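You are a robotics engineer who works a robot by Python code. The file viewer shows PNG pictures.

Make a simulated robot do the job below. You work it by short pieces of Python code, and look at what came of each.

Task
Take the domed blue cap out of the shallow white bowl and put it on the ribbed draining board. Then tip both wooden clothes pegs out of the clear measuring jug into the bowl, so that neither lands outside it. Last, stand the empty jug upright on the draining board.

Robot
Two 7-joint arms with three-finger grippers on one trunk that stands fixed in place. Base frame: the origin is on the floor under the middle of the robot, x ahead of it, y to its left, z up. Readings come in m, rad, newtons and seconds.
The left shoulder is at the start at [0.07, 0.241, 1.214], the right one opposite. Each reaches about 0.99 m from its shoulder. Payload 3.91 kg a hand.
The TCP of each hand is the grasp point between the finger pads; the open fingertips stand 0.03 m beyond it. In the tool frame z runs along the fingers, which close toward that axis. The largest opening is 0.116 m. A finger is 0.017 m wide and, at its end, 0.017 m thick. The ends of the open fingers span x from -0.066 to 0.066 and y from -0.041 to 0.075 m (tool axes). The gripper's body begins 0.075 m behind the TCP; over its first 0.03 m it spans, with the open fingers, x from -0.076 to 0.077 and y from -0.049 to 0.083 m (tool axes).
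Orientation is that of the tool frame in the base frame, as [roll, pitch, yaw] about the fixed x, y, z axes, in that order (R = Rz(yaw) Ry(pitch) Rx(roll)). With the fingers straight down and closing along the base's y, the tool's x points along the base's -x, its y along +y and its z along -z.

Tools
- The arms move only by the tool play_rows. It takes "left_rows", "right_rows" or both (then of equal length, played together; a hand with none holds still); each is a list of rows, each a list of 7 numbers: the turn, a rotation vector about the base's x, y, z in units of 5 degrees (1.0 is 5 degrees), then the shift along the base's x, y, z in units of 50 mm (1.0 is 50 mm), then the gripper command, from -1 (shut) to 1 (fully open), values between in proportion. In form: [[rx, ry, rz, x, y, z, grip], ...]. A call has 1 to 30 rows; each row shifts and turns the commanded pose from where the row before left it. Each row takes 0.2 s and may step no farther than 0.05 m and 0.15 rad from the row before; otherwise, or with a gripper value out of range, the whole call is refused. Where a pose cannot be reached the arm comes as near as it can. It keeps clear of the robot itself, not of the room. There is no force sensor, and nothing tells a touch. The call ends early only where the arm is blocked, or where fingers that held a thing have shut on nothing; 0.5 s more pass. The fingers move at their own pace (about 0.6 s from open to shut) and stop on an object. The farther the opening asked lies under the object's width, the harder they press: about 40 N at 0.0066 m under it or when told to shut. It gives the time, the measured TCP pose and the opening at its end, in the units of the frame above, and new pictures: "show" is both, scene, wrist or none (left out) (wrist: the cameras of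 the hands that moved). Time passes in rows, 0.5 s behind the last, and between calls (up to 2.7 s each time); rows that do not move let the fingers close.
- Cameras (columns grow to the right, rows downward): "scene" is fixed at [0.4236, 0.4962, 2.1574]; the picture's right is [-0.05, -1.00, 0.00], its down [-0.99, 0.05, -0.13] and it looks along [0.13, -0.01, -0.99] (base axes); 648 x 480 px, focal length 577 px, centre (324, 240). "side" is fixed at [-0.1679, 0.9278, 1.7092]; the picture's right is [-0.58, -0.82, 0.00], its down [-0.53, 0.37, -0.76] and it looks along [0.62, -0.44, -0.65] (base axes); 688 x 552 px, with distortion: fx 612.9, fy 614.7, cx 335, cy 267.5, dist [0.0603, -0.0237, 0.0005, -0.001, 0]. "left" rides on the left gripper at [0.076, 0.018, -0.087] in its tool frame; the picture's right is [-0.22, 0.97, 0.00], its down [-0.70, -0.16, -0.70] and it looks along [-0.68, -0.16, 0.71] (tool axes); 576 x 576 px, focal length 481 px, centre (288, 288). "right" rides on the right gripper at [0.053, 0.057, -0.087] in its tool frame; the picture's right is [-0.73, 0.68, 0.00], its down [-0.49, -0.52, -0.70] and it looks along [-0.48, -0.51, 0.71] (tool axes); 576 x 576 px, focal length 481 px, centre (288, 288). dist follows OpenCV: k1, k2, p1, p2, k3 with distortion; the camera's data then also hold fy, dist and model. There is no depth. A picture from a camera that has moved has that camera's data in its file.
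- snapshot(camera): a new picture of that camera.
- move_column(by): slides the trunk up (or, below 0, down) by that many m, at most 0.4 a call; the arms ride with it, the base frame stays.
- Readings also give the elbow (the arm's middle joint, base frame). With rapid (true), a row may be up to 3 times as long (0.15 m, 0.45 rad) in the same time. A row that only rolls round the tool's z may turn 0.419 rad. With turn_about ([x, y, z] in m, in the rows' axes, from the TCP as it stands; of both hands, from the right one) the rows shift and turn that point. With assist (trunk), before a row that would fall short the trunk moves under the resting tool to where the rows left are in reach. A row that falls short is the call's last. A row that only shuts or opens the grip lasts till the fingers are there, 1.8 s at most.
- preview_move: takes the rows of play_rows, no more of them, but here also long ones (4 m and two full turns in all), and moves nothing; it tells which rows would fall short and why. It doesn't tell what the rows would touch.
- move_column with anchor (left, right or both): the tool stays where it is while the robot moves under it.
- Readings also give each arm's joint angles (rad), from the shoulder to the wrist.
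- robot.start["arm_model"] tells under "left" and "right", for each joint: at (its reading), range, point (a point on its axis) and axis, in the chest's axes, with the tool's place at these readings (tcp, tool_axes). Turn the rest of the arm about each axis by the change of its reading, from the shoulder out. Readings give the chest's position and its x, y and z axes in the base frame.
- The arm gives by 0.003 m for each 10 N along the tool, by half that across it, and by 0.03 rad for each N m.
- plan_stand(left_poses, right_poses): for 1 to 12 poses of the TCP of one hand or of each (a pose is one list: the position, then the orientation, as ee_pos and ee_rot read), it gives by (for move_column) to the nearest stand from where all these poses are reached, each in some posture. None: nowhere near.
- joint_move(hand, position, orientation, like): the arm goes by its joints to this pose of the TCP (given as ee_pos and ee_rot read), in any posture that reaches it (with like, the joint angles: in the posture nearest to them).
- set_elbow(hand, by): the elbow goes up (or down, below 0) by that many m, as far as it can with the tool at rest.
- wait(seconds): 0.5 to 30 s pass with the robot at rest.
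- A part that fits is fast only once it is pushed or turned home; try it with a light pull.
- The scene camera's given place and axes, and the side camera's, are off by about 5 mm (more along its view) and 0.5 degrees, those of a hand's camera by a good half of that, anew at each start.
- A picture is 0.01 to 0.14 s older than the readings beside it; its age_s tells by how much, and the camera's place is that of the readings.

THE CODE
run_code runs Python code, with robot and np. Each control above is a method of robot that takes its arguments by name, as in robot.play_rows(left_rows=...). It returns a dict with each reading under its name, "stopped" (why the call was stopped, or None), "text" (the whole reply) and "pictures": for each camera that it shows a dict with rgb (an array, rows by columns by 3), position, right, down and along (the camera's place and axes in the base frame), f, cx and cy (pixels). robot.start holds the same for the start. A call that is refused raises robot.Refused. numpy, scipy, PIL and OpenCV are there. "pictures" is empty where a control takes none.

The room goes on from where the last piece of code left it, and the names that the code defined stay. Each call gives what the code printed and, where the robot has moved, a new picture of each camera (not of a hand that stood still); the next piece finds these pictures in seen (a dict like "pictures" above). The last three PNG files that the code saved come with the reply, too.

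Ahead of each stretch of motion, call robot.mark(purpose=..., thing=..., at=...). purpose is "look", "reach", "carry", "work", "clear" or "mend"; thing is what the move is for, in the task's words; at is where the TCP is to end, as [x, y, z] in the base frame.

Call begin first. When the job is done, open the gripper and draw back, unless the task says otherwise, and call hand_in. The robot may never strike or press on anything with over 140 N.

Request:
begin()

```text
The code runs in /workdir/runs/start0.
time: 0.0
left_ee_pos: [0.4717, 0.5302, 1.2659]
left_ee_rot: [3.14, 0.0, -3.139]
left_grip_width: 0.1159
left_joint angles: [2.836, -0.045, -0.803, 1.649, 0.721, -1.567, -0.377]
left_elbow: [0.2034, 0.2487, 1.5601]
right_ee_pos: [0.4337, 0.0018, 1.3241]
right_ee_rot: [-3.141, -0.001, -3.141]
right_grip_width: 0.116
right_joint angles: [2.562, 0.398, 1.292, 1.714, 1.826, 1.979, -2.59]
right_elbow: [0.2721, -0.3545, 1.5064]
trunk travel left (down, up): [-0.751, 0.089]
chest position: [0.0045, 0.0011, 1.2139]
chest axes: [[1.0, 0.0004, -0.0032], [-0.0004, 1.0, -0.0009], [0.0032, 0.0009, 1.0]]
at 0 s; pictures: scene, right, left, side
```

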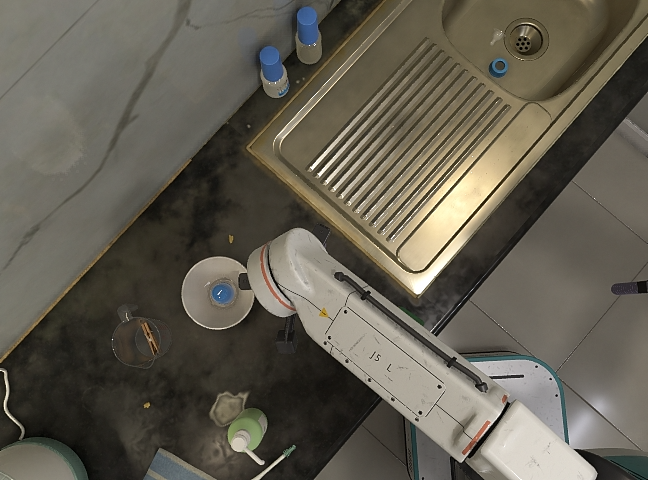

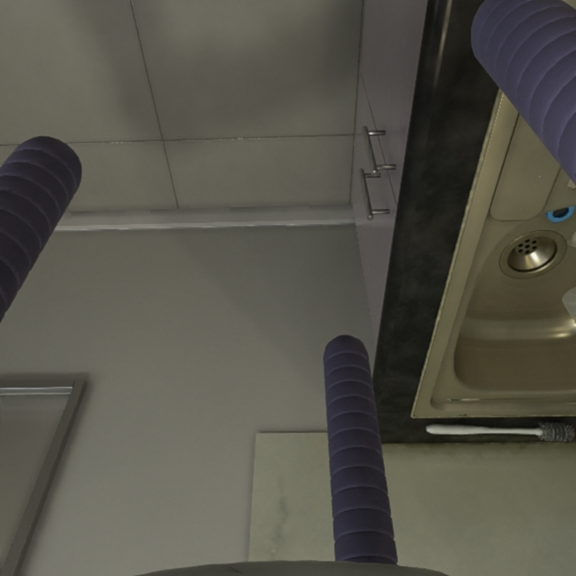

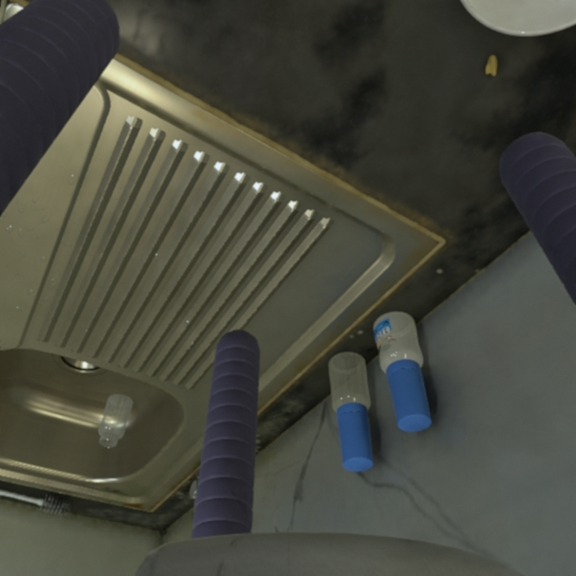

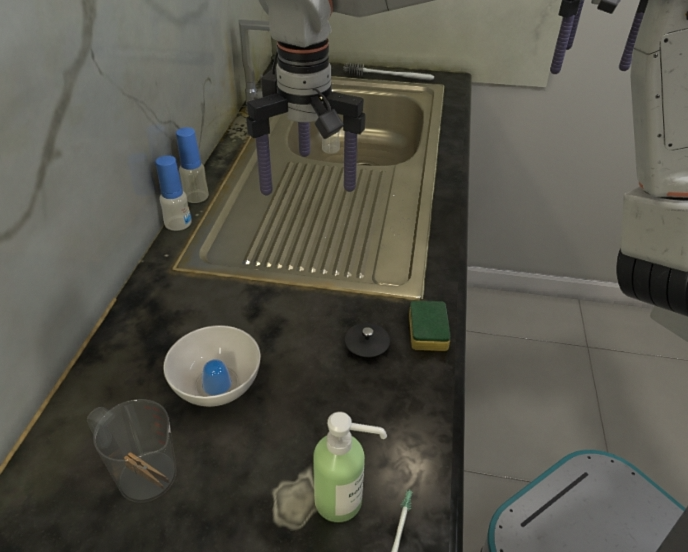

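```python
import json
s=robot.start
for k,v in s.items():
    if k not in('pictures','text'): print(k,v)
for c,p in s['pictures'].items():
    print(c,{k:v for k,v in p.items() if k!='rgb'})
from PIL import Image
def crop(p,box,sc,name):
    im=Image.fromarray(np.asarray(p['rgb']).astype(np.uint8)).crop(box)
    im=im.resize((im.width*sc,im.height*sc),Image.BICUBIC); im.save(name)
P0=s['pictures']
crop(P0['scene'],(90,230,290,400),5,'a.png')
crop(P0['side'],(70,310,290,520),5,'b.png')
```

```text
stopped None
time 0.0
left_ee_pos [0.4717, 0.5302, 1.2659]
left_ee_rot [3.14, 0.0, -3.139]
left_grip_width 0.1159
left_joint angles [2.836, -0.045, -0.803, 1.649, 0.721, -1.567, -0.377]
left_elbow [0.2034, 0.2487, 1.5601]
right_ee_pos [0.4337, 0.0018, 1.3241]
right_ee_rot [-3.141, -0.001, -3.141]
right_grip_width 0.116
right_joint angles [2.562, 0.398, 1.292, 1.714, 1.826, 1.979, -2.59]
right_elbow [0.2721, -0.3545, 1.5064]
trunk travel left (down, up) [-0.751, 0.089]
chest position [0.0045, 0.0011, 1.2139]
chest axes [[1.0, 0.0004, -0.0032], [-0.0004, 1.0, -0.0009], [0.0032, 0.0009, 1.0]]
arm_model {'left': {'at': [2.83633, -0.0452, -0.80338, 1.64864, 0.72134, -1.56678, -0.37699], 'range': [[-1.15192, 2.96706], [-0.40143, 2.56563], [-2.56563, 2.56563], [0.03491, 2.51327], [-2.86234, 2.86234], [-2.86234, 2.86234], [-3.00197, 3.00197]], 'point': [[0.0661, 0.164, 0.0007], [0.0661, 0.2399, 0.0008], [0.0991, 0.2348, 0.1067], [0.198, 0.2462, 0.3481], [0.2901, 0.3364, 0.3476], [0.4617, 0.5275, 0.2817], [0.462, 0.5275, 0.2267]], 'axis': [[0.0, -1.0, -0.0009], [-0.9547, -0.0003, 0.2974], [-0.2971, 0.0461, -0.9537], [-0.6778, 0.6933, 0.2447], [-0.6474, -0.7206, 0.2484], [0.3163, -0.8055, 0.5012], [-0.0061, -0.0012, 1.0]], 'slides': [False, False, False, False, False, False, False], 'tcp':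 [0.4631, 0.5277, 0.0567], 'tool_axes': [[-1.0, -0.0007, -0.0061], [-0.0007, 1.0, 0.0012], [0.0061, 0.0012, -1.0]]}, 'right': {'at': [2.56267, 0.39811, 1.29154, 1.71409, 1.82492, 1.9799, -2.5892], 'range': [[-1.15192, 2.96706], [-0.40143, 2.56563], [-2.56563, 2.56563], [0.03491, 2.51327], [-2.86234, 2.86234], [-2.86234, 2.86234], [-3.00197, 3.00197]], 'point': [[0.0661, -0.1662, 0.0004], [0.0661, -0.2421, 0.0004], [0.1218, -0.2852, 0.0862], [0.266, -0.357, 0.2917], [0.3288, -0.2491, 0.3237], [0.4237, -0.0019, 0.3373], [0.424, -0.0018, 0.2823]], 'axis': [[0.0, -1.0, -0.0009], [0.8388, 0.0005, -0.5445], [0.5019, -0.3884, 0.7728], [-0.7481, 0.2536, 0.6133], [0.358, 0.9323, 0.0512], [-0.4522, 0.7376, -0.5015], [0.005, 0.0013, -1.0]], 'slides': [False, False, False, False, False, False, False], 'tcp': [0.4249, -0.0016, 0.1123], 'tool_axes': [[-1.0, -0.0004, -0.005], [-0.0004, 1.0, 0.0013], [0.005, 0.0013, -1.0]]}}
scene {'position': array([0.4236, 0.4962, 2.1574]), 'right': array([-0.0542, -0.9985,  0.    ]), 'down': array([-0.9906,  0.0538, -0.126 ]), 'along': array([ 0.1258, -0.0068, -0.992 ]), 'f': 577.1, 'cx': 324.0, 'cy': 240.0, 'age_s': 0.101}
right {'position': array([0.3807, 0.0581, 1.4102]), 'right': array([ 7.325e-01,  6.807e-01, -3.000e-04]), 'down': array([ 0.4873, -0.524 ,  0.6986]), 'along': array([ 0.4755, -0.5119, -0.7155]), 'f': 481.2, 'cx': 288.0, 'cy': 288.0, 'age_s': 0.129}
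left {'position': array([0.3955, 0.5471, 1.3532]), 'right': array([ 0.2214,  0.9752, -0.001 ]), 'down': array([ 0.697 , -0.1576,  0.6995]), 'along': array([ 0.682 , -0.1555, -0.7147]), 'f': 481.2, 'cx': 288.0, 'cy': 288.0, 'age_s': 0.101}
side {'position': array([-0.1679,  0.9278,  1.7092]), 'right': array([-0.576 , -0.8174,  0.    ]), 'down': array([-0.5279,  0.372 , -0.7635]), 'along': array([ 0.6241, -0.4398, -0.6458]), 'f': 612.9, 'cx': 335.0, 'cy': 267.5, 'fy': 614.7, 'dist': array([ 0.0603, -0.0237,  0.0005, -0.001 ,  0.    ]), 'model': 'radial', 'age_s': 0.125}
at 0 s; pictures: a.png, b.png
```

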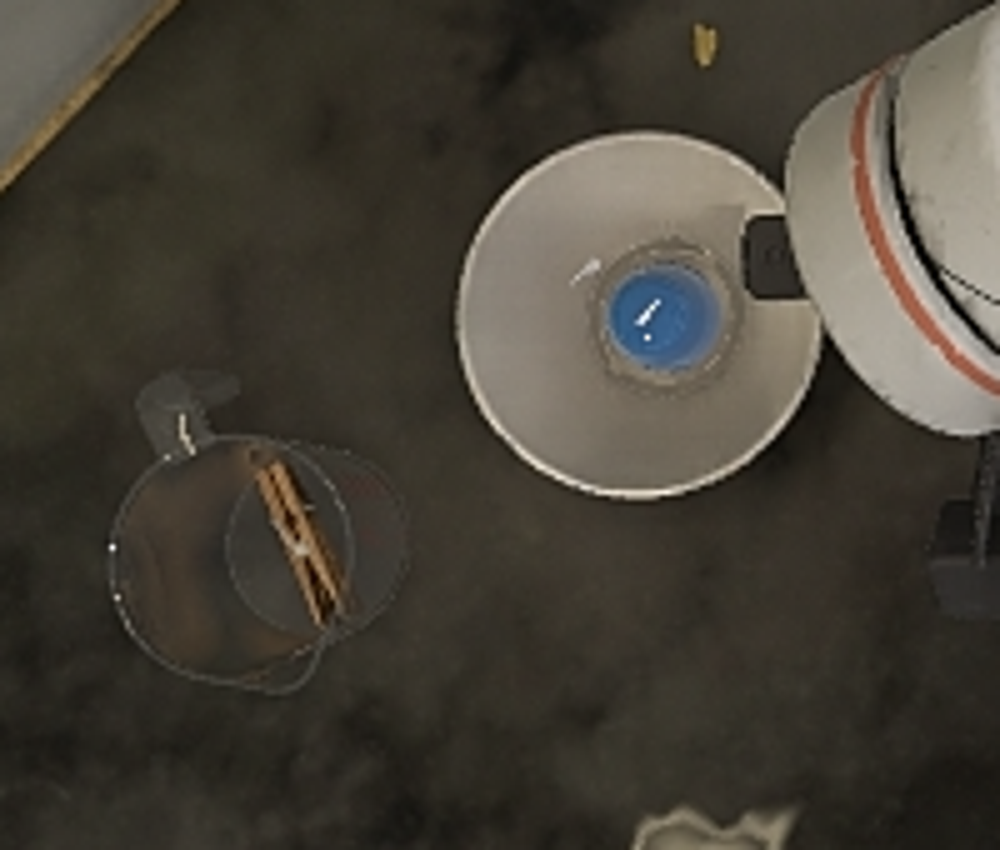

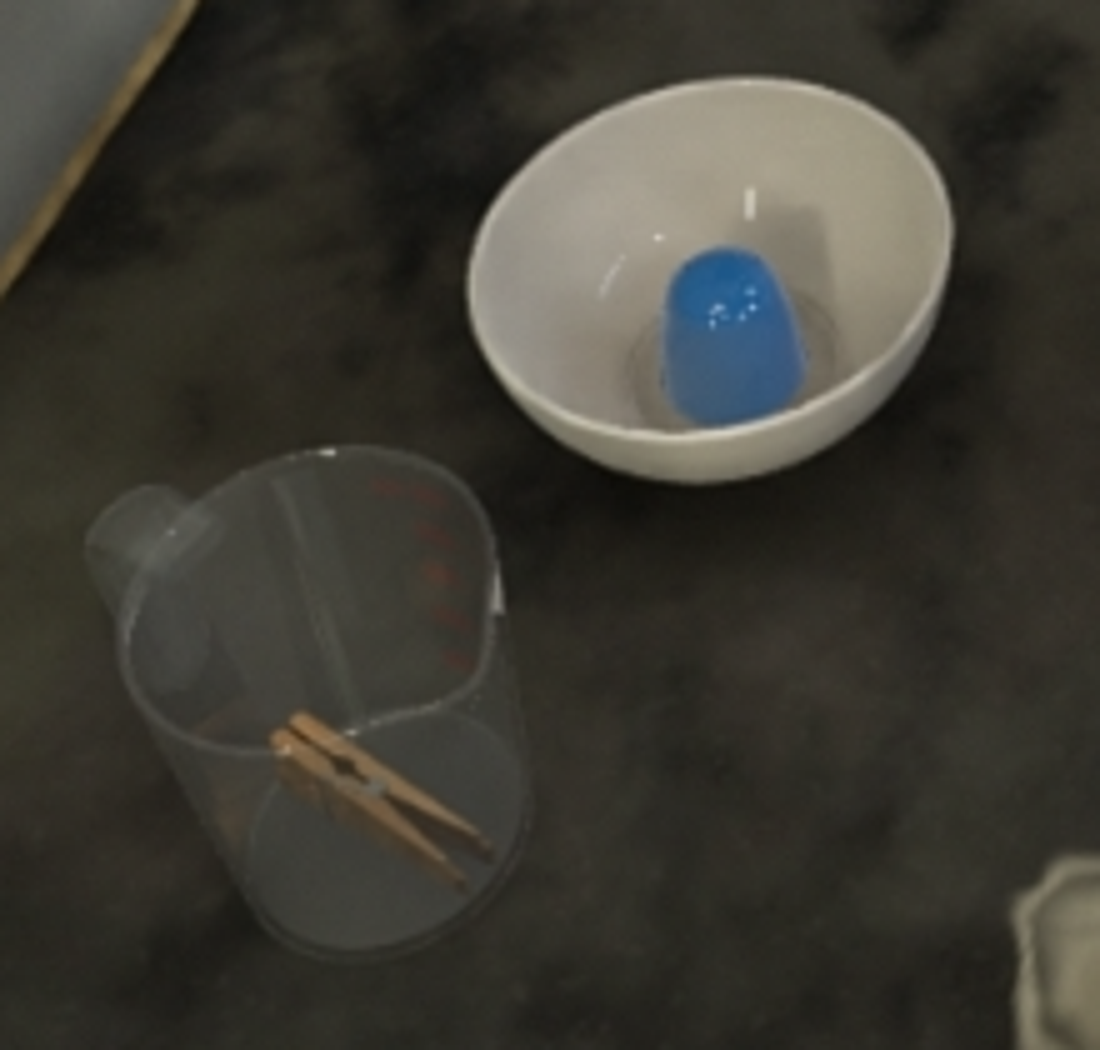

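```python
import cv2
from scipy.spatial.transform import Rotation as Rot
from scipy.optimize import least_squares
def ray(p,u,v):
    fy=p.get('fy',p['f'])
    x=(u-p['cx'])/p['f']; y=(v-p['cy'])/fy
    if p.get('dist') is not None:
        K=np.array([[p['f'],0,p['cx']],[0,fy,p['cy']],[0,0,1]])
        x,y=cv2.undistortPoints(np.array([[[u,v]]],float),K,np.array(p['dist'],float))[0,0]
    d=np.array(p['along'])+x*np.array(p['right'])+y*np.array(p['down'])
    return np.array(p['position'],float),d/np.linalg.norm(d)
def proj(p,X):
    X=np.atleast_2d(X)-np.array(p['position'])
    z=X@np.array(p['along']); x=X@np.array(p['right'])/z; y=X@np.array(p['down'])/z
    if p.get('dist') is not None:
        k1,k2,p1,p2,k3=p['dist']; r2=x*x+y*y; f=1+k1*r2+k2*r2**2+k3*r2**3
        x,y=x*f+2*p1*x*y+p2*(r2+2*x*x), y*f+p1*(r2+2*y*y)+2*p2*x*y
    return np.stack([p['cx']+p['f']*x,p['cy']+p.get('fy',p['f'])*y],-1)
def onz(p,u,v,z):
    o,d=ray(p,u,v); return o+d*(z-o[2])/d[2]
def tri(*obs):
    A=np.zeros((3,3));b=np.zeros(3);R=[]
    for p,u,v in obs:
        o,d=ray(p,u,v);M=np.eye(3)-np.outer(d,d);A+=M;b+=M@o;R.append((o,M))
    X=np.linalg.solve(A,b)
    return X.round(4),[round(float(np.linalg.norm(M@(X-o))),4) for o,M in R]
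sc,sd,lf=P0['scene'],P0['side'],P0['left']
print('sink corner back',tri((sc,247,149),(sd,173,268),(lf,446,241)))
print('sink corner front',tri((sc,419,298),(sd,423,298)))
print('crumb',tri((sc,231,239),(lf,491,66)))
print('cap top',tri((sc,90+655/5,230+317/5),(sd,70+720/5,310+282/5)))
print('bottle top',tri((sc,269,55),(sd,165,160),(lf,414,424)))
print('bottle top2',tri((sc,307,15),(sd,185,131),(lf,358,464)))
print('soap',tri((sc,238,443),(sd,339,420)))
crop(sc,(230,20,570,320),3,'a.png');crop(sd,(150,60,480,380),3,'b.png');crop(lf,(0,0,576,576),2,'c.png')
```

```text
sink corner back (array([0.7949, 0.6493, 0.9033]), [0.002, 0.0025, 0.0042])
sink corner front (array([0.4451, 0.2878, 0.8964]), [0.0005, 0.0005])
crumb (array([0.5973, 0.6929, 0.8919]), [0.0002, 0.0002])
cap top (array([0.4769, 0.7096, 0.9495]), [0.0012, 0.0012])
bottle top (array([0.9405, 0.5771, 1.0564]), [0.0022, 0.0041, 0.0042])
bottle top2 (array([1.0173, 0.4974, 1.0636]), [0.002, 0.0057, 0.006])
soap (array([0.2006, 0.6627, 1.082 ]), [0.0005, 0.0005])
at 0 s; pictures: a.png, b.png, c.png
```

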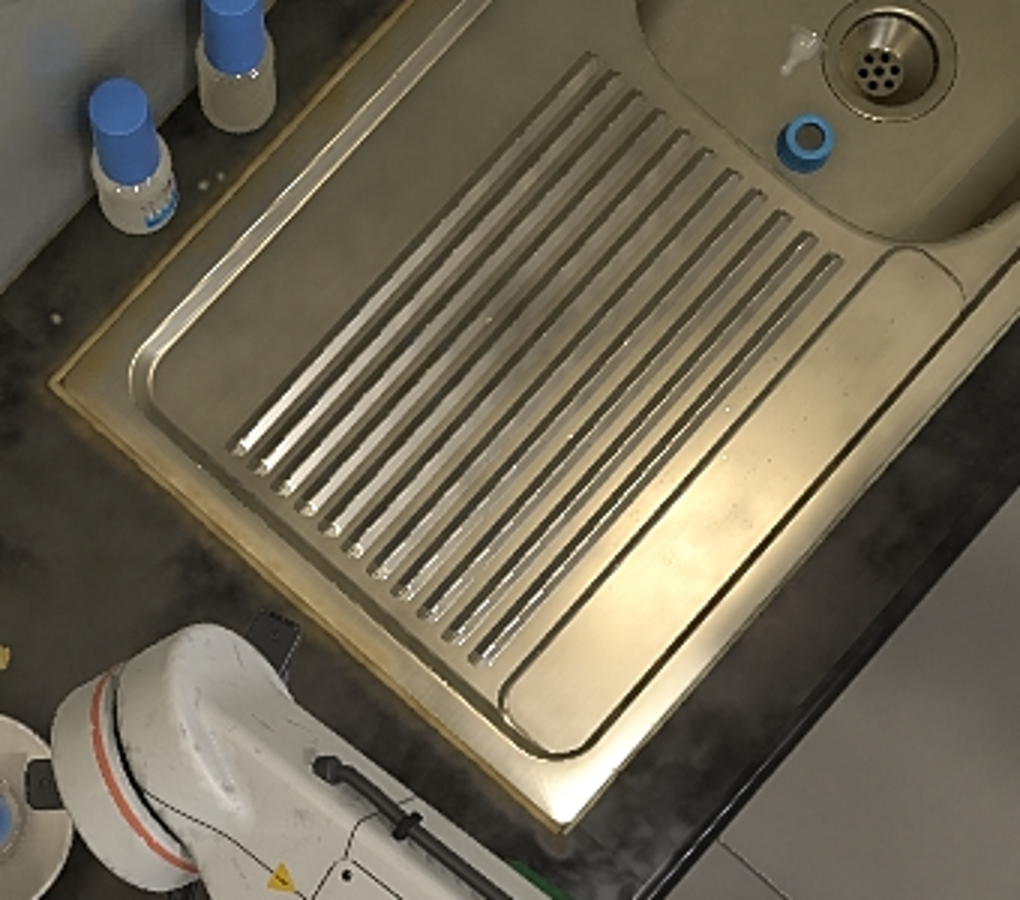

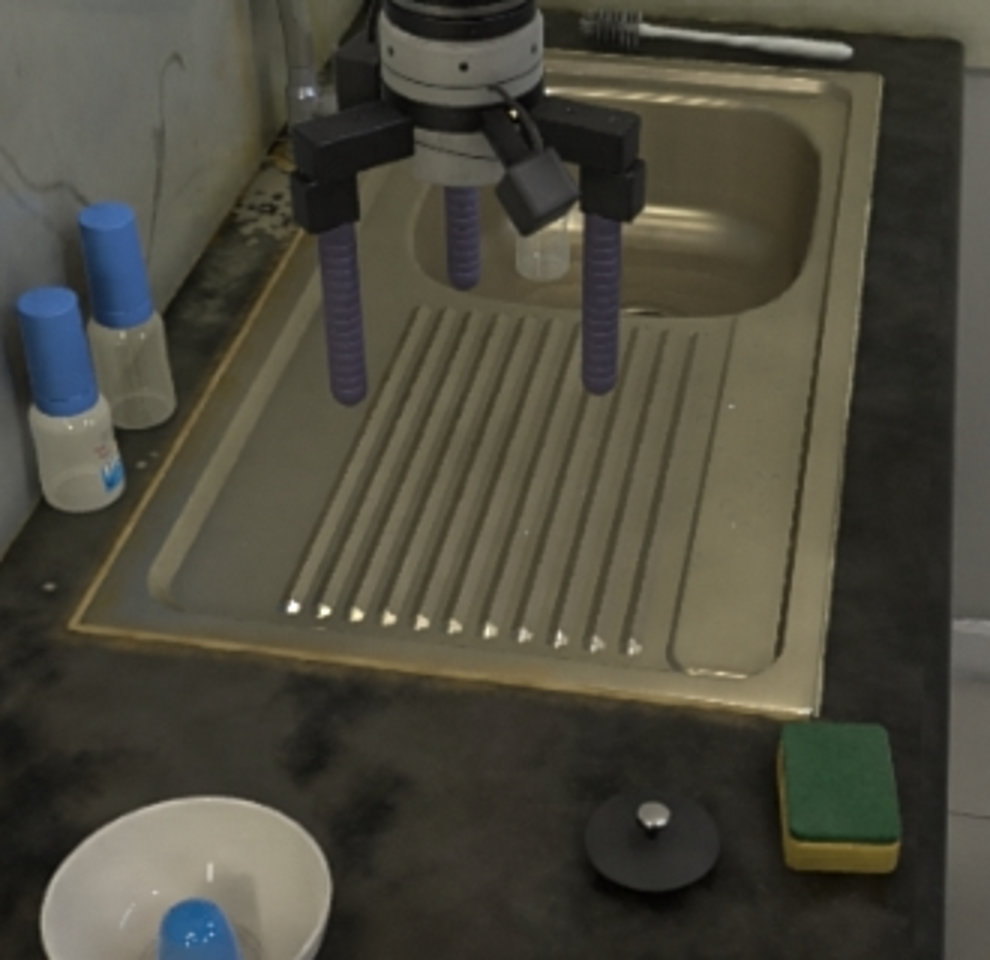

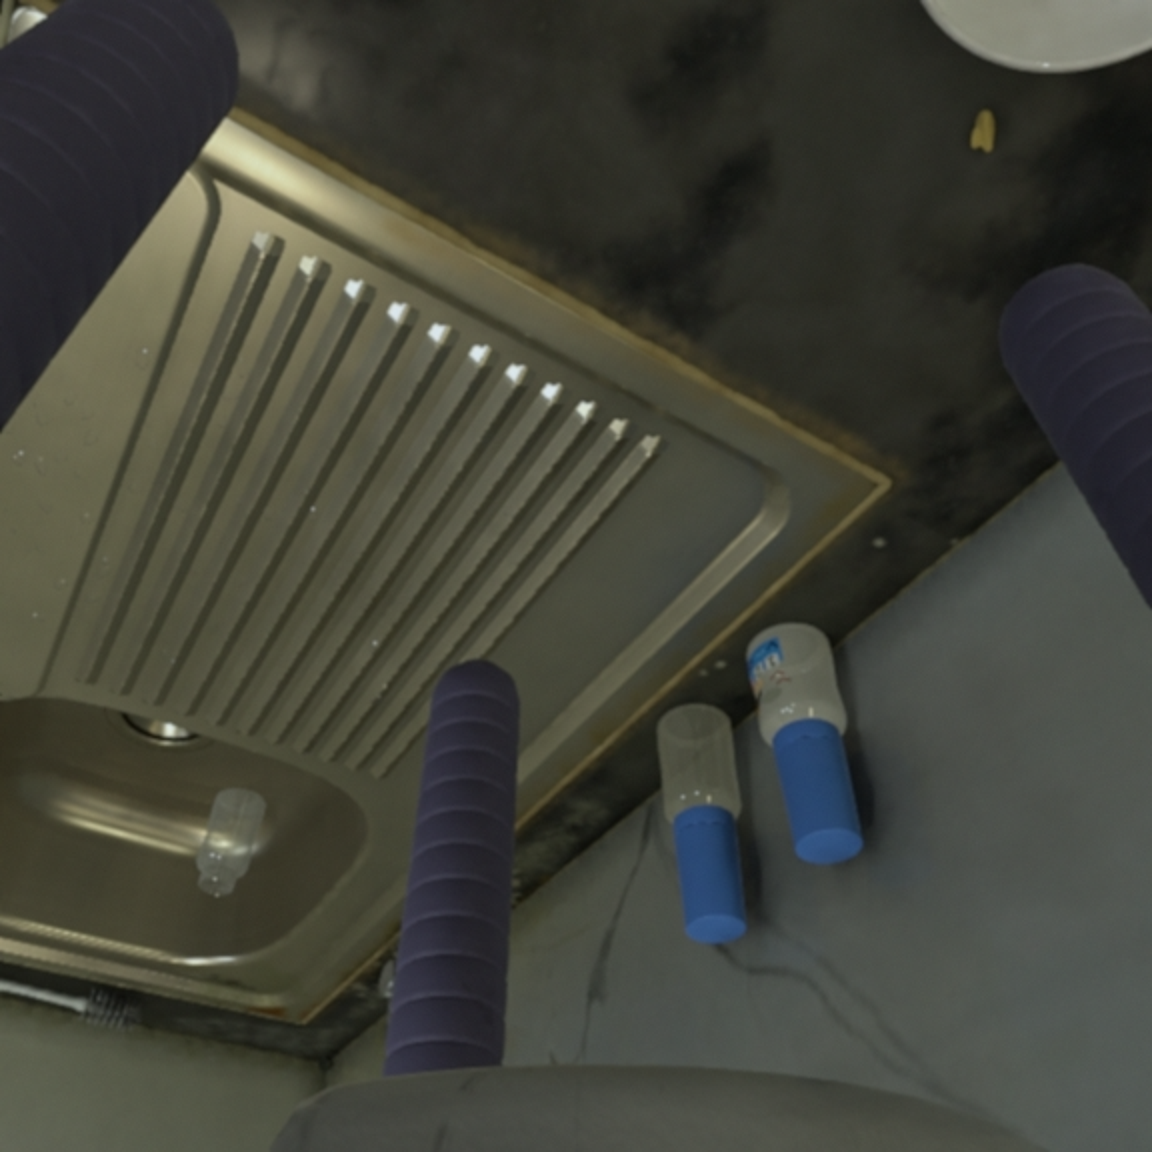

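```python
def avgsnap(cam,n=8):
    ims=[]
    for i in range(n):
        r=robot.snapshot(camera=cam); p=r['pictures'][cam]; ims.append(np.asarray(p['rgb']).astype(float))
    q=dict(p); q['rgb']=np.mean(ims,0); print(cam,'noise',np.std(ims,0).mean(),r.get('time')); return q
scA=avgsnap('scene',4); sdA=avgsnap('side',4)
def crop2(p,box,sc,name,lo=0,hi=255,pts=None,grid=10):
    a=np.asarray(p['rgb']).astype(np.float32)[box[1]:box[3],box[0]:box[2]]
    a=cv2.resize(a,None,fx=sc,fy=sc,interpolation=cv2.INTER_CUBIC)
    a=np.ascontiguousarray((np.clip((a-lo)/(hi-lo),0,1)*255).astype(np.uint8))
    if grid:
        for x in range((box[0]//grid+1)*grid,box[2],grid):
            X=int((x-box[0])*sc); cv2.line(a,(X,0),(X,8),(255,255,0),1); cv2.putText(a,str(x),(X-12,20),0,0.4,(255,255,0),1)
        for y in range((box[1]//grid+1)*grid,box[3],grid):
            Y=int((y-box[1])*sc); cv2.line(a,(0,Y),(8,Y),(255,255,0),1); cv2.putText(a,str(y),(10,Y+4),0,0.4,(255,255,0),1)
    if pts is not None:
        for u,v in pts:
            if np.isfinite(u) and np.isfinite(v) and abs(u)<5000 and abs(v)<5000: cv2.circle(a,(int(round((u-box[0])*sc)),int(round((v-box[1])*sc))),1,(255,0,0),-1)
    Image.fromarray(a).save(name)
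crop2(scA,(100,295,185,380),12,'a.png',25,110)
crop2(sdA,(78,390,188,510),9,'b.png',25,130)
```

```text
scene noise 0.6159784120286479 None
side noise 0.6298080357928835 None
at 0 s; pictures: a.png, b.png
```

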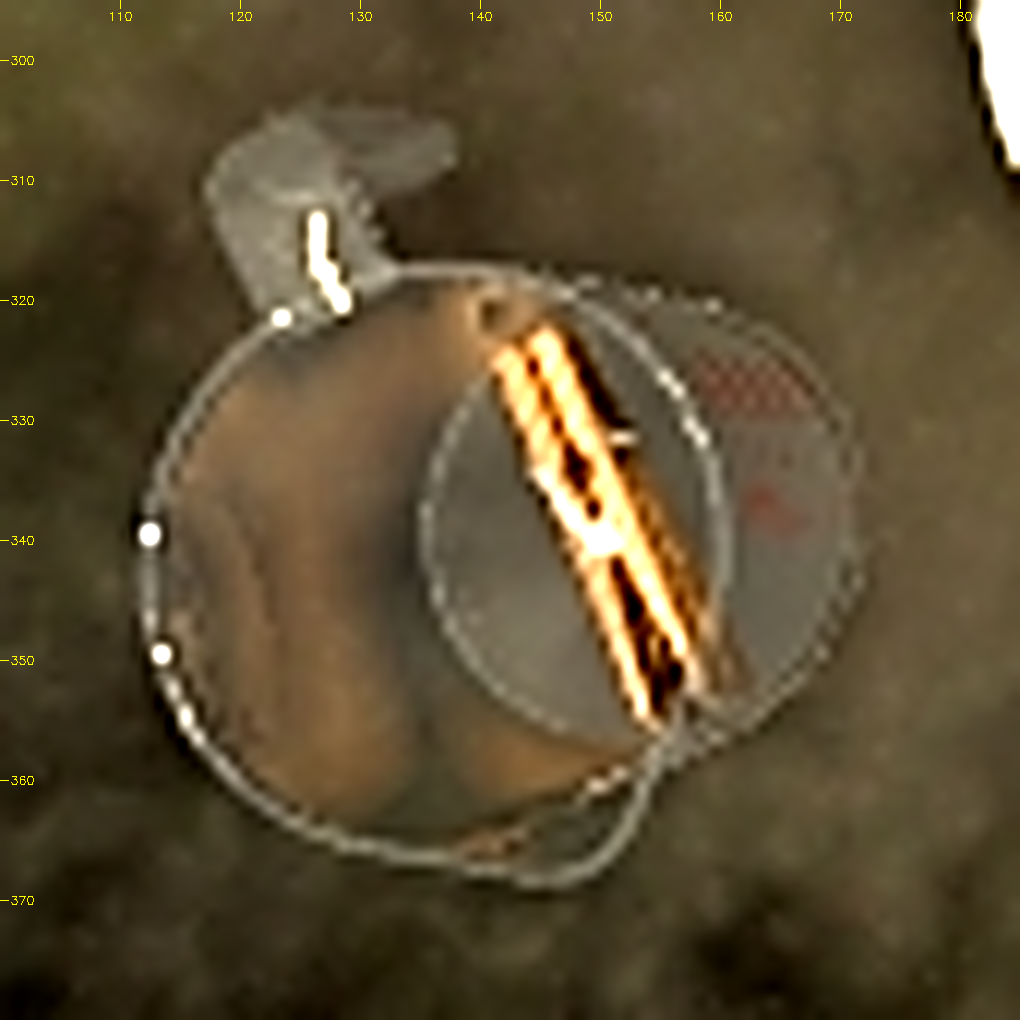

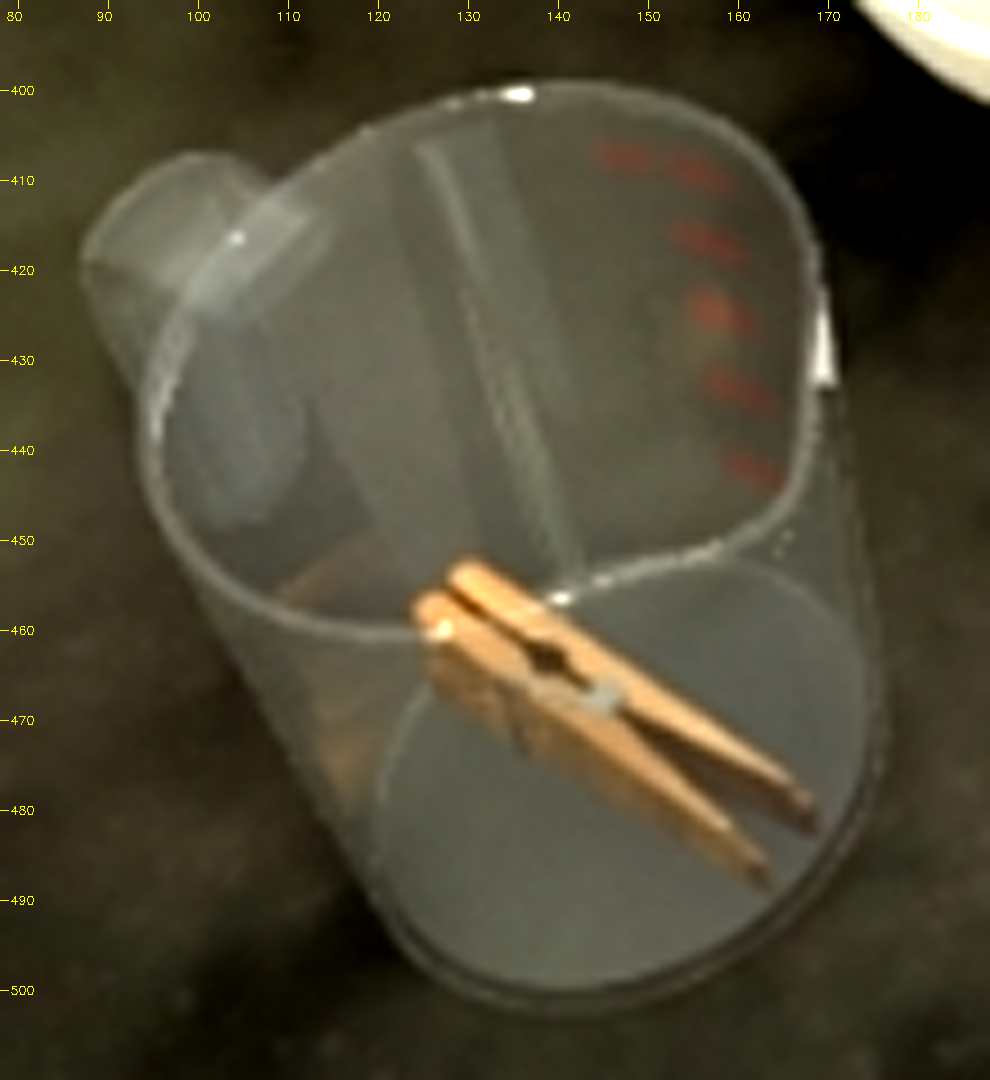

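```python
S=lambda u,v:(230+u/3,20+v/3); D=lambda u,v:(150+u/3,60+v/3); L=lambda u,v:(u/2,v/2)
ribS=[(240,448),(263,467),(286,488),(308,508),(332,529),(356,550),(380,571),(404,592),(429,613),(455,635),(481,657)]
ribD=[(293,606),(325,610),(357,614),(389,618),(422,622),(455,626),(490,630),(525,634),(561,638),(597,643),(634,647)]
ribL=[(651,445),(618,428),(585,410),(551,392),(516,373),(479,354),(439,333),(398,312),(354,290),(309,266),(262,242)]
pts=[{'sc':S(*a),'sd':D(*b),'lf':L(*c)} for a,b,c in zip(ribS,ribD,ribL)]
pts+=[{'sc':S(51,384),'sd':D(71,626),'lf':L(890,483)},{'sc':S(564,833),'sd':D(818,716)},{'sc':S(56,318),'sd':D(49,586),'lf':L(879,542)},
 {'sc':S(489,320),'sd':D(526,533)},{'sc':S(727,409),'sd':D(731,407)},{'sc':(231,239),'lf':L(984,132)},
 {'sc':S(203,185),'sd':D(141,465),'lf':L(720,665)},{'sc':S(220,176),'sd':D(153,455),'lf':L(703,673)},
 {'sc':S(118,107),'sd':D(47,301),'lf':L(829,846)},{'sc':S(570,438),'sd':D(526,533),'lf':L(313,509)},{'sc':S(489,320),'lf':L(375,643)},{'sd':D(882,73),'rt':(412,417)},{'sc':(90+655/5,230+317/5),'sd':(70+720/5,310+282/5)}]
cams={'sc':scA,'sd':sdA,'lf':lf,'rt':P0['right']}
for q in pts: print(list(q),tri(*[(cams[k],*v) for k,v in q.items()]))
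def pose(r,h='left'): return np.array(r[h+'_ee_pos']),Rot.from_euler('xyz',r[h+'_ee_rot']).as_matrix()
def tips(r,h='left',z=0.0215):
    p,R=pose(r,h); rr=r[h+'_grip_width']/2+0.0085
    return np.array([p+R@np.array([rr*np.cos(a),rr*np.sin(a),z]) for a in np.radians([90,210,330])])
T=np.vstack([tips(s),tips(s,'right')])
print(proj(sdA,T),proj(scA,T))
crop2(sdA,(240,120,380,210),7,'a.png',0,200,proj(sdA,T))
crop2(sdA,(530,10,670,100),7,'b.png',0,200,proj(sdA,T))
crop2(scA,(590,260,648,310),12,'c.png',0,200,proj(scA,T))
```

```text
['sc', 'sd', 'lf'] (array([0.7445, 0.5108, 0.8885]), [0.0019, 0.0025, 0.0034])
['sc', 'sd', 'lf'] (array([0.7293, 0.4941, 0.8871]), [0.0019, 0.0026, 0.0033])
['sc', 'sd', 'lf'] (array([0.7125, 0.4779, 0.8871]), [0.0017, 0.0023, 0.0032])
['sc', 'sd', 'lf'] (array([0.6963, 0.4619, 0.8869]), [0.0018, 0.0024, 0.003])
['sc', 'sd', 'lf'] (array([0.6796, 0.4453, 0.8867]), [0.0016, 0.0023, 0.0031])
['sc', 'sd', 'lf'] (array([0.6631, 0.4285, 0.8865]), [0.0014, 0.002, 0.0029])
['sc', 'sd', 'lf'] (array([0.6461, 0.4112, 0.8861]), [0.0015, 0.0022, 0.0028])
['sc', 'sd', 'lf'] (array([0.6292, 0.3939, 0.8859]), [0.0017, 0.0024, 0.0026])
['sc', 'sd', 'lf'] (array([0.6122, 0.3758, 0.8854]), [0.002, 0.0026, 0.0024])
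['sc', 'sd', 'lf'] (array([0.595 , 0.3576, 0.8839]), [0.0019, 0.0025, 0.0023])
['sc', 'sd', 'lf'] (array([0.5775, 0.3393, 0.8835]), [0.0019, 0.0027, 0.0023])
['sc', 'sd', 'lf'] (array([0.7978, 0.6487, 0.8999]), [0.0022, 0.0023, 0.0038])
['sc', 'sd'] (array([0.4454, 0.2891, 0.895 ]), [0.0012, 0.0012])
['sc', 'sd', 'lf'] (array([0.8494, 0.6429, 0.8969]), [0.0023, 0.0029, 0.0042])
['sc', 'sd'] (array([0.8471, 0.2792, 0.7914]), [0.0308, 0.0308])
['sc', 'sd'] (array([0.7403, 0.1388, 0.9151]), [0.0146, 0.0146])
['sc', 'lf'] (array([0.5969, 0.693 , 0.8936]), [0.0006, 0.0006])
['sc', 'sd', 'lf'] (array([0.949 , 0.5275, 0.8951]), [0.0019, 0.0032, 0.0037])
['sc', 'sd', 'lf'] (array([0.9556, 0.5142, 0.895 ]), [0.0018, 0.0032, 0.0037])
['sc', 'sd', 'lf'] (array([0.9389, 0.5769, 1.0563]), [0.0022, 0.0045, 0.0048])
['sc', 'sd', 'lf'] (array([0.7676, 0.2731, 0.8424]), [0.0246, 0.0198, 0.0093])
['sc', 'lf'] (array([0.8154, 0.3228, 0.946 ]), [0.0025, 0.0025])
['sd', 'rt'] (array([ 1.1156, -0.384 ,  0.9186]), [0.0027, 0.0027])
['sc', 'sd'] (array([0.4769, 0.7096, 0.9495]), [0.0012, 0.0012])
[[264.00190064 190.28503036]
 [302.03116871 152.02848168]
 [347.16986828 186.21732208]
 [552.10712704  67.58810897]
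 [563.99510677  43.45120088]
 [620.97081976  64.1858377 ]] [[258.79086398 286.21781263]
 [319.80042899 246.50345585]
 [323.90313392 319.33559264]
 [612.98347586 290.6169249 ]
 [675.02859335 248.23312664]
 [685.3992217  326.24157142]]
at 0 s; pictures: a.png, b.png, c.png
```

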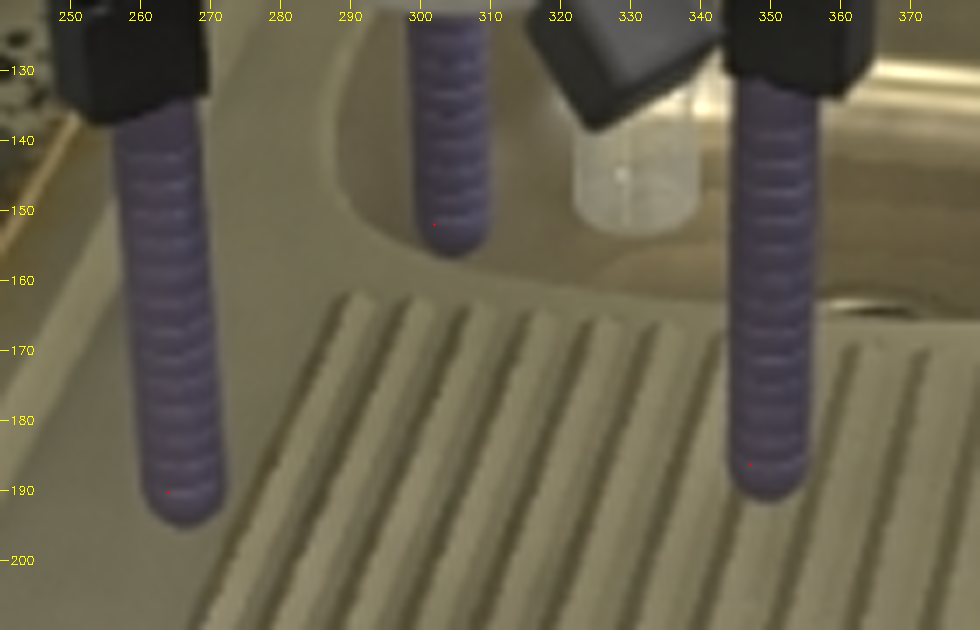

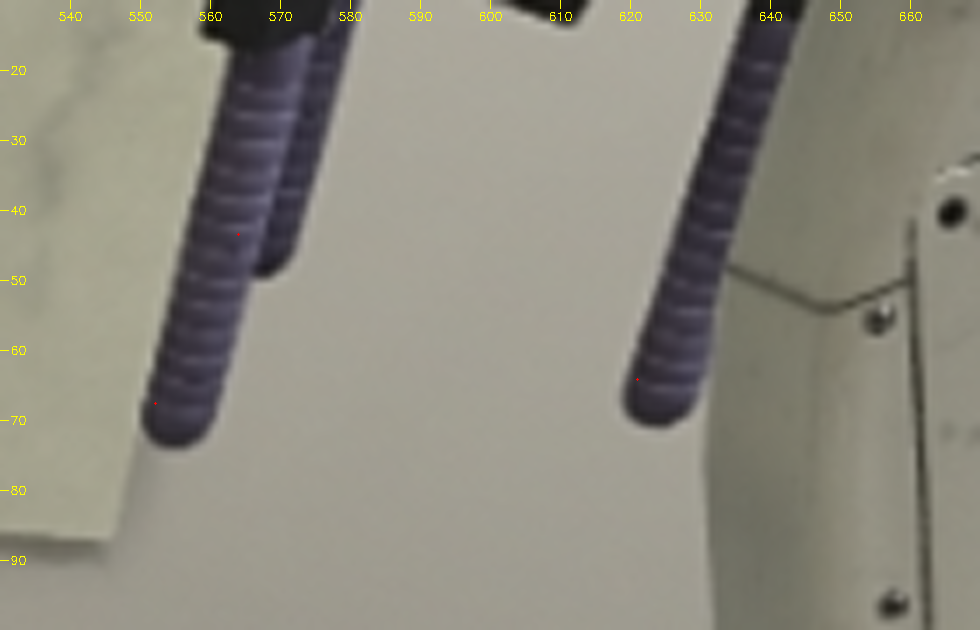

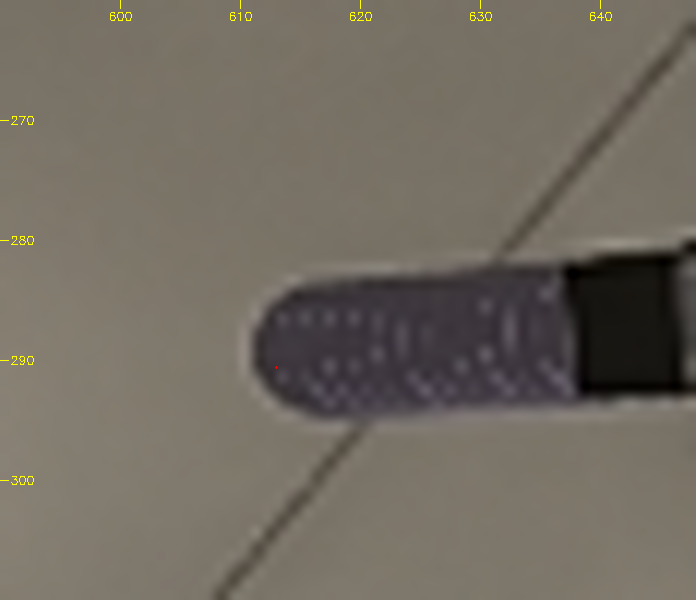

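```python
pts=[q for i,q in enumerate(pts) if i not in (14,15,20,21,22,23)]
flat=[13,14,15,16]  # on the counter
known=[('sd',T[0],(266.4,189.4)),('sd',T[1],(304.4,151.7)),('sd',T[2],(349.7,186.0)),('sd',T[3],(555.1,69.1)),('sd',T[4],(567.4,45.3)),('sd',T[5],(624.1,66.3)),('sc',T[3],(616.9,289.2)),
 ('lf',T[1],(238.5,351)),('lf',T[0],(537.5,167.5)),('lf',T[2],(75,31))]
grp=lambda k:k[:2]
G=['sc','sd','lf']
def adj(p,d):
    q=dict(p); A=np.stack([p['right'],p['down'],p['along']],1)
    A2=A@Rot.from_rotvec(d[3:6]).as_matrix()
    q['position']=np.array(p['position'])+A@d[:3]; q['right'],q['down'],q['along']=A2.T
    return q
def bundle():
    X0=np.array([tri(*[(cams[k],*v) for k,v in q.items()])[0] for q in pts])
    def res(x):
        d={g:x[6*i:6*i+6] for i,g in enumerate(G)}; X=x[20:].reshape(-1,3); r=[]
        C={k:adj(c,d[grp(k)]) for k,c in cams.items() if grp(k) in G}
        for g in G:
            f=0.6 if g=='lf' else 1
            r+=list(d[g]/(f*np.array([.003,.003,.006,.005,.005,.005])))
        for q,Xi in zip(pts,X):
            for k,v in q.items(): r+=list((proj(C[k],Xi)[0]-v)/(1.2 if grp(k)=='lf' else 0.7))
        for k,Xi,v in known: r+=list((proj(C[k],Xi)[0]-v)/(2.5 if grp(k)=='lf' else 0.8))
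        for i in flat: r.append((X[i,2]-x[18])/0.0015)
        for i in range(11): r.append((X[i,2]-x[19])/0.001)
        r.append((X[11,2]-X[12,2])/0.001)
        return np.array(r)
    o=least_squares(res,np.r_[np.zeros(18),.895,.887,X0.ravel()],loss='soft_l1')
    print('cost',o.cost,'counter',o.x[18],'ribs',o.x[19]); print(o.x[:18].reshape(3,6).round(4))
    return {g:o.x[6*i:6*i+6] for i,g in enumerate(G)},o.x[20:].reshape(-1,3)
np.set_printoptions(precision=4,suppress=True,linewidth=150)
dC,XB=bundle(); print(XB)
SC,SD,LF=adj(scA,dC['sc']),adj(sdA,dC['sd']),adj(lf,dC['lf'])
def fitcircle(obs,x0):
    def res(x): return [np.linalg.norm(onz(p,u,v,x[2])[:2]-x[:2])-x[3] for p,u,v in obs]
    o=least_squares(res,x0); return o.x,np.abs(o.fun).max()
a=lambda u,v:(SC,100+u/12,295+v/12); b=lambda u,v:(SD,78+u/9,390+v/9)
def jugfit():
    print('jug rim',fitcircle([a(149,535),a(161,654),a(186,717),a(281,317),a(200,400),a(450,270),a(570,292),a(670,378),a(700,435),a(722,540),a(260,800),
      b(518,94),b(365,133),b(237,237),b(157,410),b(170,520),b(260,605),b(440,630),b(700,115),b(790,205)],[.37,.87,1.02,.047]))
    print('jug floor',fitcircle([a(425,520),a(450,430),a(440,620),a(520,712),a(740,718),a(830,640),a(855,520),a(830,420),a(740,325),
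      b(378,830),b(400,730),b(410,920),b(500,978),b(600,988),b(720,945),b(830,835),b(867,710),b(830,615),b(750,567)],[.37,.87,.9,.04]))
    print('spout',tri(a(590,873),b(775,515)),'handle end',tri(a(425,150),b(255,495)))
    a2=lambda u,v:(SC,90+u/5,230+v/5); b2=lambda u,v:(SD,70+u/5,310+v/5)
    print('bowl rim',fitcircle([a2(459,315),a2(640,132),a2(640,497),a2(512,186),a2(512,443),a2(768,443),a2(768,188),
      b2(472,290),b2(750,78),b2(951,225),b2(650,436),b2(800,408),b2(600,115),b2(900,128),b2(530,390),b2(900,337)],[.48,.71,.96,.075]))
jugfit()
print('wall',onz(SC,0,361,.895),onz(SC,190,160,.895),onz(SD,0,470,.895),onz(SD,117,298,.895))
print('soap',tri((SC,238,443),(SD,339,420)),'lid',onz(SD,368,340,.90),'sponge',onz(SD,429,320,.925))
```

```text
cost 7.827723520464227 counter 0.8997923952753161 ribs 0.8914206854968233
[[-0.0011  0.0001  0.0047 -0.0034 -0.0015  0.0001]
 [-0.0017  0.0004 -0.      0.0001 -0.0008 -0.0079]
 [ 0.0002  0.     -0.0042 -0.003   0.0002  0.0009]]
[[0.7409 0.5137 0.8915]
 [0.7251 0.4972 0.8914]
 [0.7084 0.4811 0.8914]
 [0.6922 0.4651 0.8914]
 [0.6756 0.4487 0.8914]
 [0.6591 0.432  0.8914]
 [0.642  0.4148 0.8914]
 [0.6252 0.3976 0.8915]
 [0.6081 0.3797 0.8914]
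 [0.5904 0.3621 0.8913]
 [0.5731 0.3441 0.8913]
 [0.7942 0.6512 0.9021]
 [0.4421 0.2948 0.9021]
 [0.8453 0.6454 0.8997]
 [0.5935 0.6934 0.9   ]
 [0.943  0.5309 0.8997]
 [0.9494 0.5177 0.8997]
 [0.9336 0.5801 1.0594]]
jug rim (array([0.386 , 0.867 , 1.0144, 0.0467]), np.float64(0.0012391483711012632))
jug floor (array([0.3861, 0.8668, 0.9034, 0.0381]), np.float64(0.002293823539341433))
spout (array([0.3346, 0.8433, 1.0147]), [0.0007, 0.0007]) handle end (array([0.4542, 0.8987, 0.9213]), [0.0008, 0.0008])
bowl rim (array([0.4737, 0.7135, 0.9696, 0.0737]), np.float64(0.0013098216500280063))
wall [0.3563 1.1979 0.895 ] [0.7756 0.78   0.895 ] [0.5228 1.0363 0.895 ] [0.783  0.7729 0.895 ]
soap (array([0.1991, 0.6647, 1.0848]), [0.0004, 0.0004]) lid [0.4171 0.4451 0.9   ] sponge [0.3758 0.3401 0.925 ]
at 0 s; pictures: none, as the robot has not moved
```

```python
def circ(c,r,n=60):
    t=np.linspace(0,2*np.pi,n,endpoint=False); return np.stack([c[0]+r*np.cos(t),c[1]+r*np.sin(t),np.full(n,c[2])],1)
print(tri((SC,90+655/5,230+317/5),(SD,70+720/5,310+282/5)))
cc=np.array([0.4737,0.7130])
M=np.vstack([circ([*cc,.909],.0225),circ([*cc,.95],.016),circ([.4737,.7135,.9696],.0737,120),circ([*cc,.909],.032)])
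crop2(SC,(178,252,262,334),12,'a.png',0,220,proj(SC,M))
crop2(SD,(160,320,265,412),10,'b.png',0,220,proj(SD,M))
jc=np.array([.386,.867]); ha=np.radians(25); er=np.array([np.cos(ha),np.sin(ha),0]); et=np.array([-np.sin(ha),np.cos(ha),0]); ez=np.array([0,0,1.])
J=lambda r,t,z:np.r_[jc,0]+r*er+t*et+z*ez
H=np.array([J(r,t,1.008) for r in np.linspace(.047,.075,8) for t in(-.011,.011)]+[J(.075,t,z) for z in np.linspace(.92,1.008,16) for t in(-.011,.011)])
crop2(SC,(110,295,150,335),12,'h1.png',25,110,proj(SC,H));crop2(SD,(80,400,128,460),8,'h2.png',25,130,proj(SD,H))
Image.fromarray(np.hstack([np.array(Image.open('h1.png')),np.array(Image.open('h2.png'))])).save('c.png')
import os; os.remove('h1.png'); os.remove('h2.png')
```

```text
(array([0.4735, 0.7119, 0.9515]), [0.0017, 0.0017])
at 0 s; pictures: a.png, b.png, c.png
```

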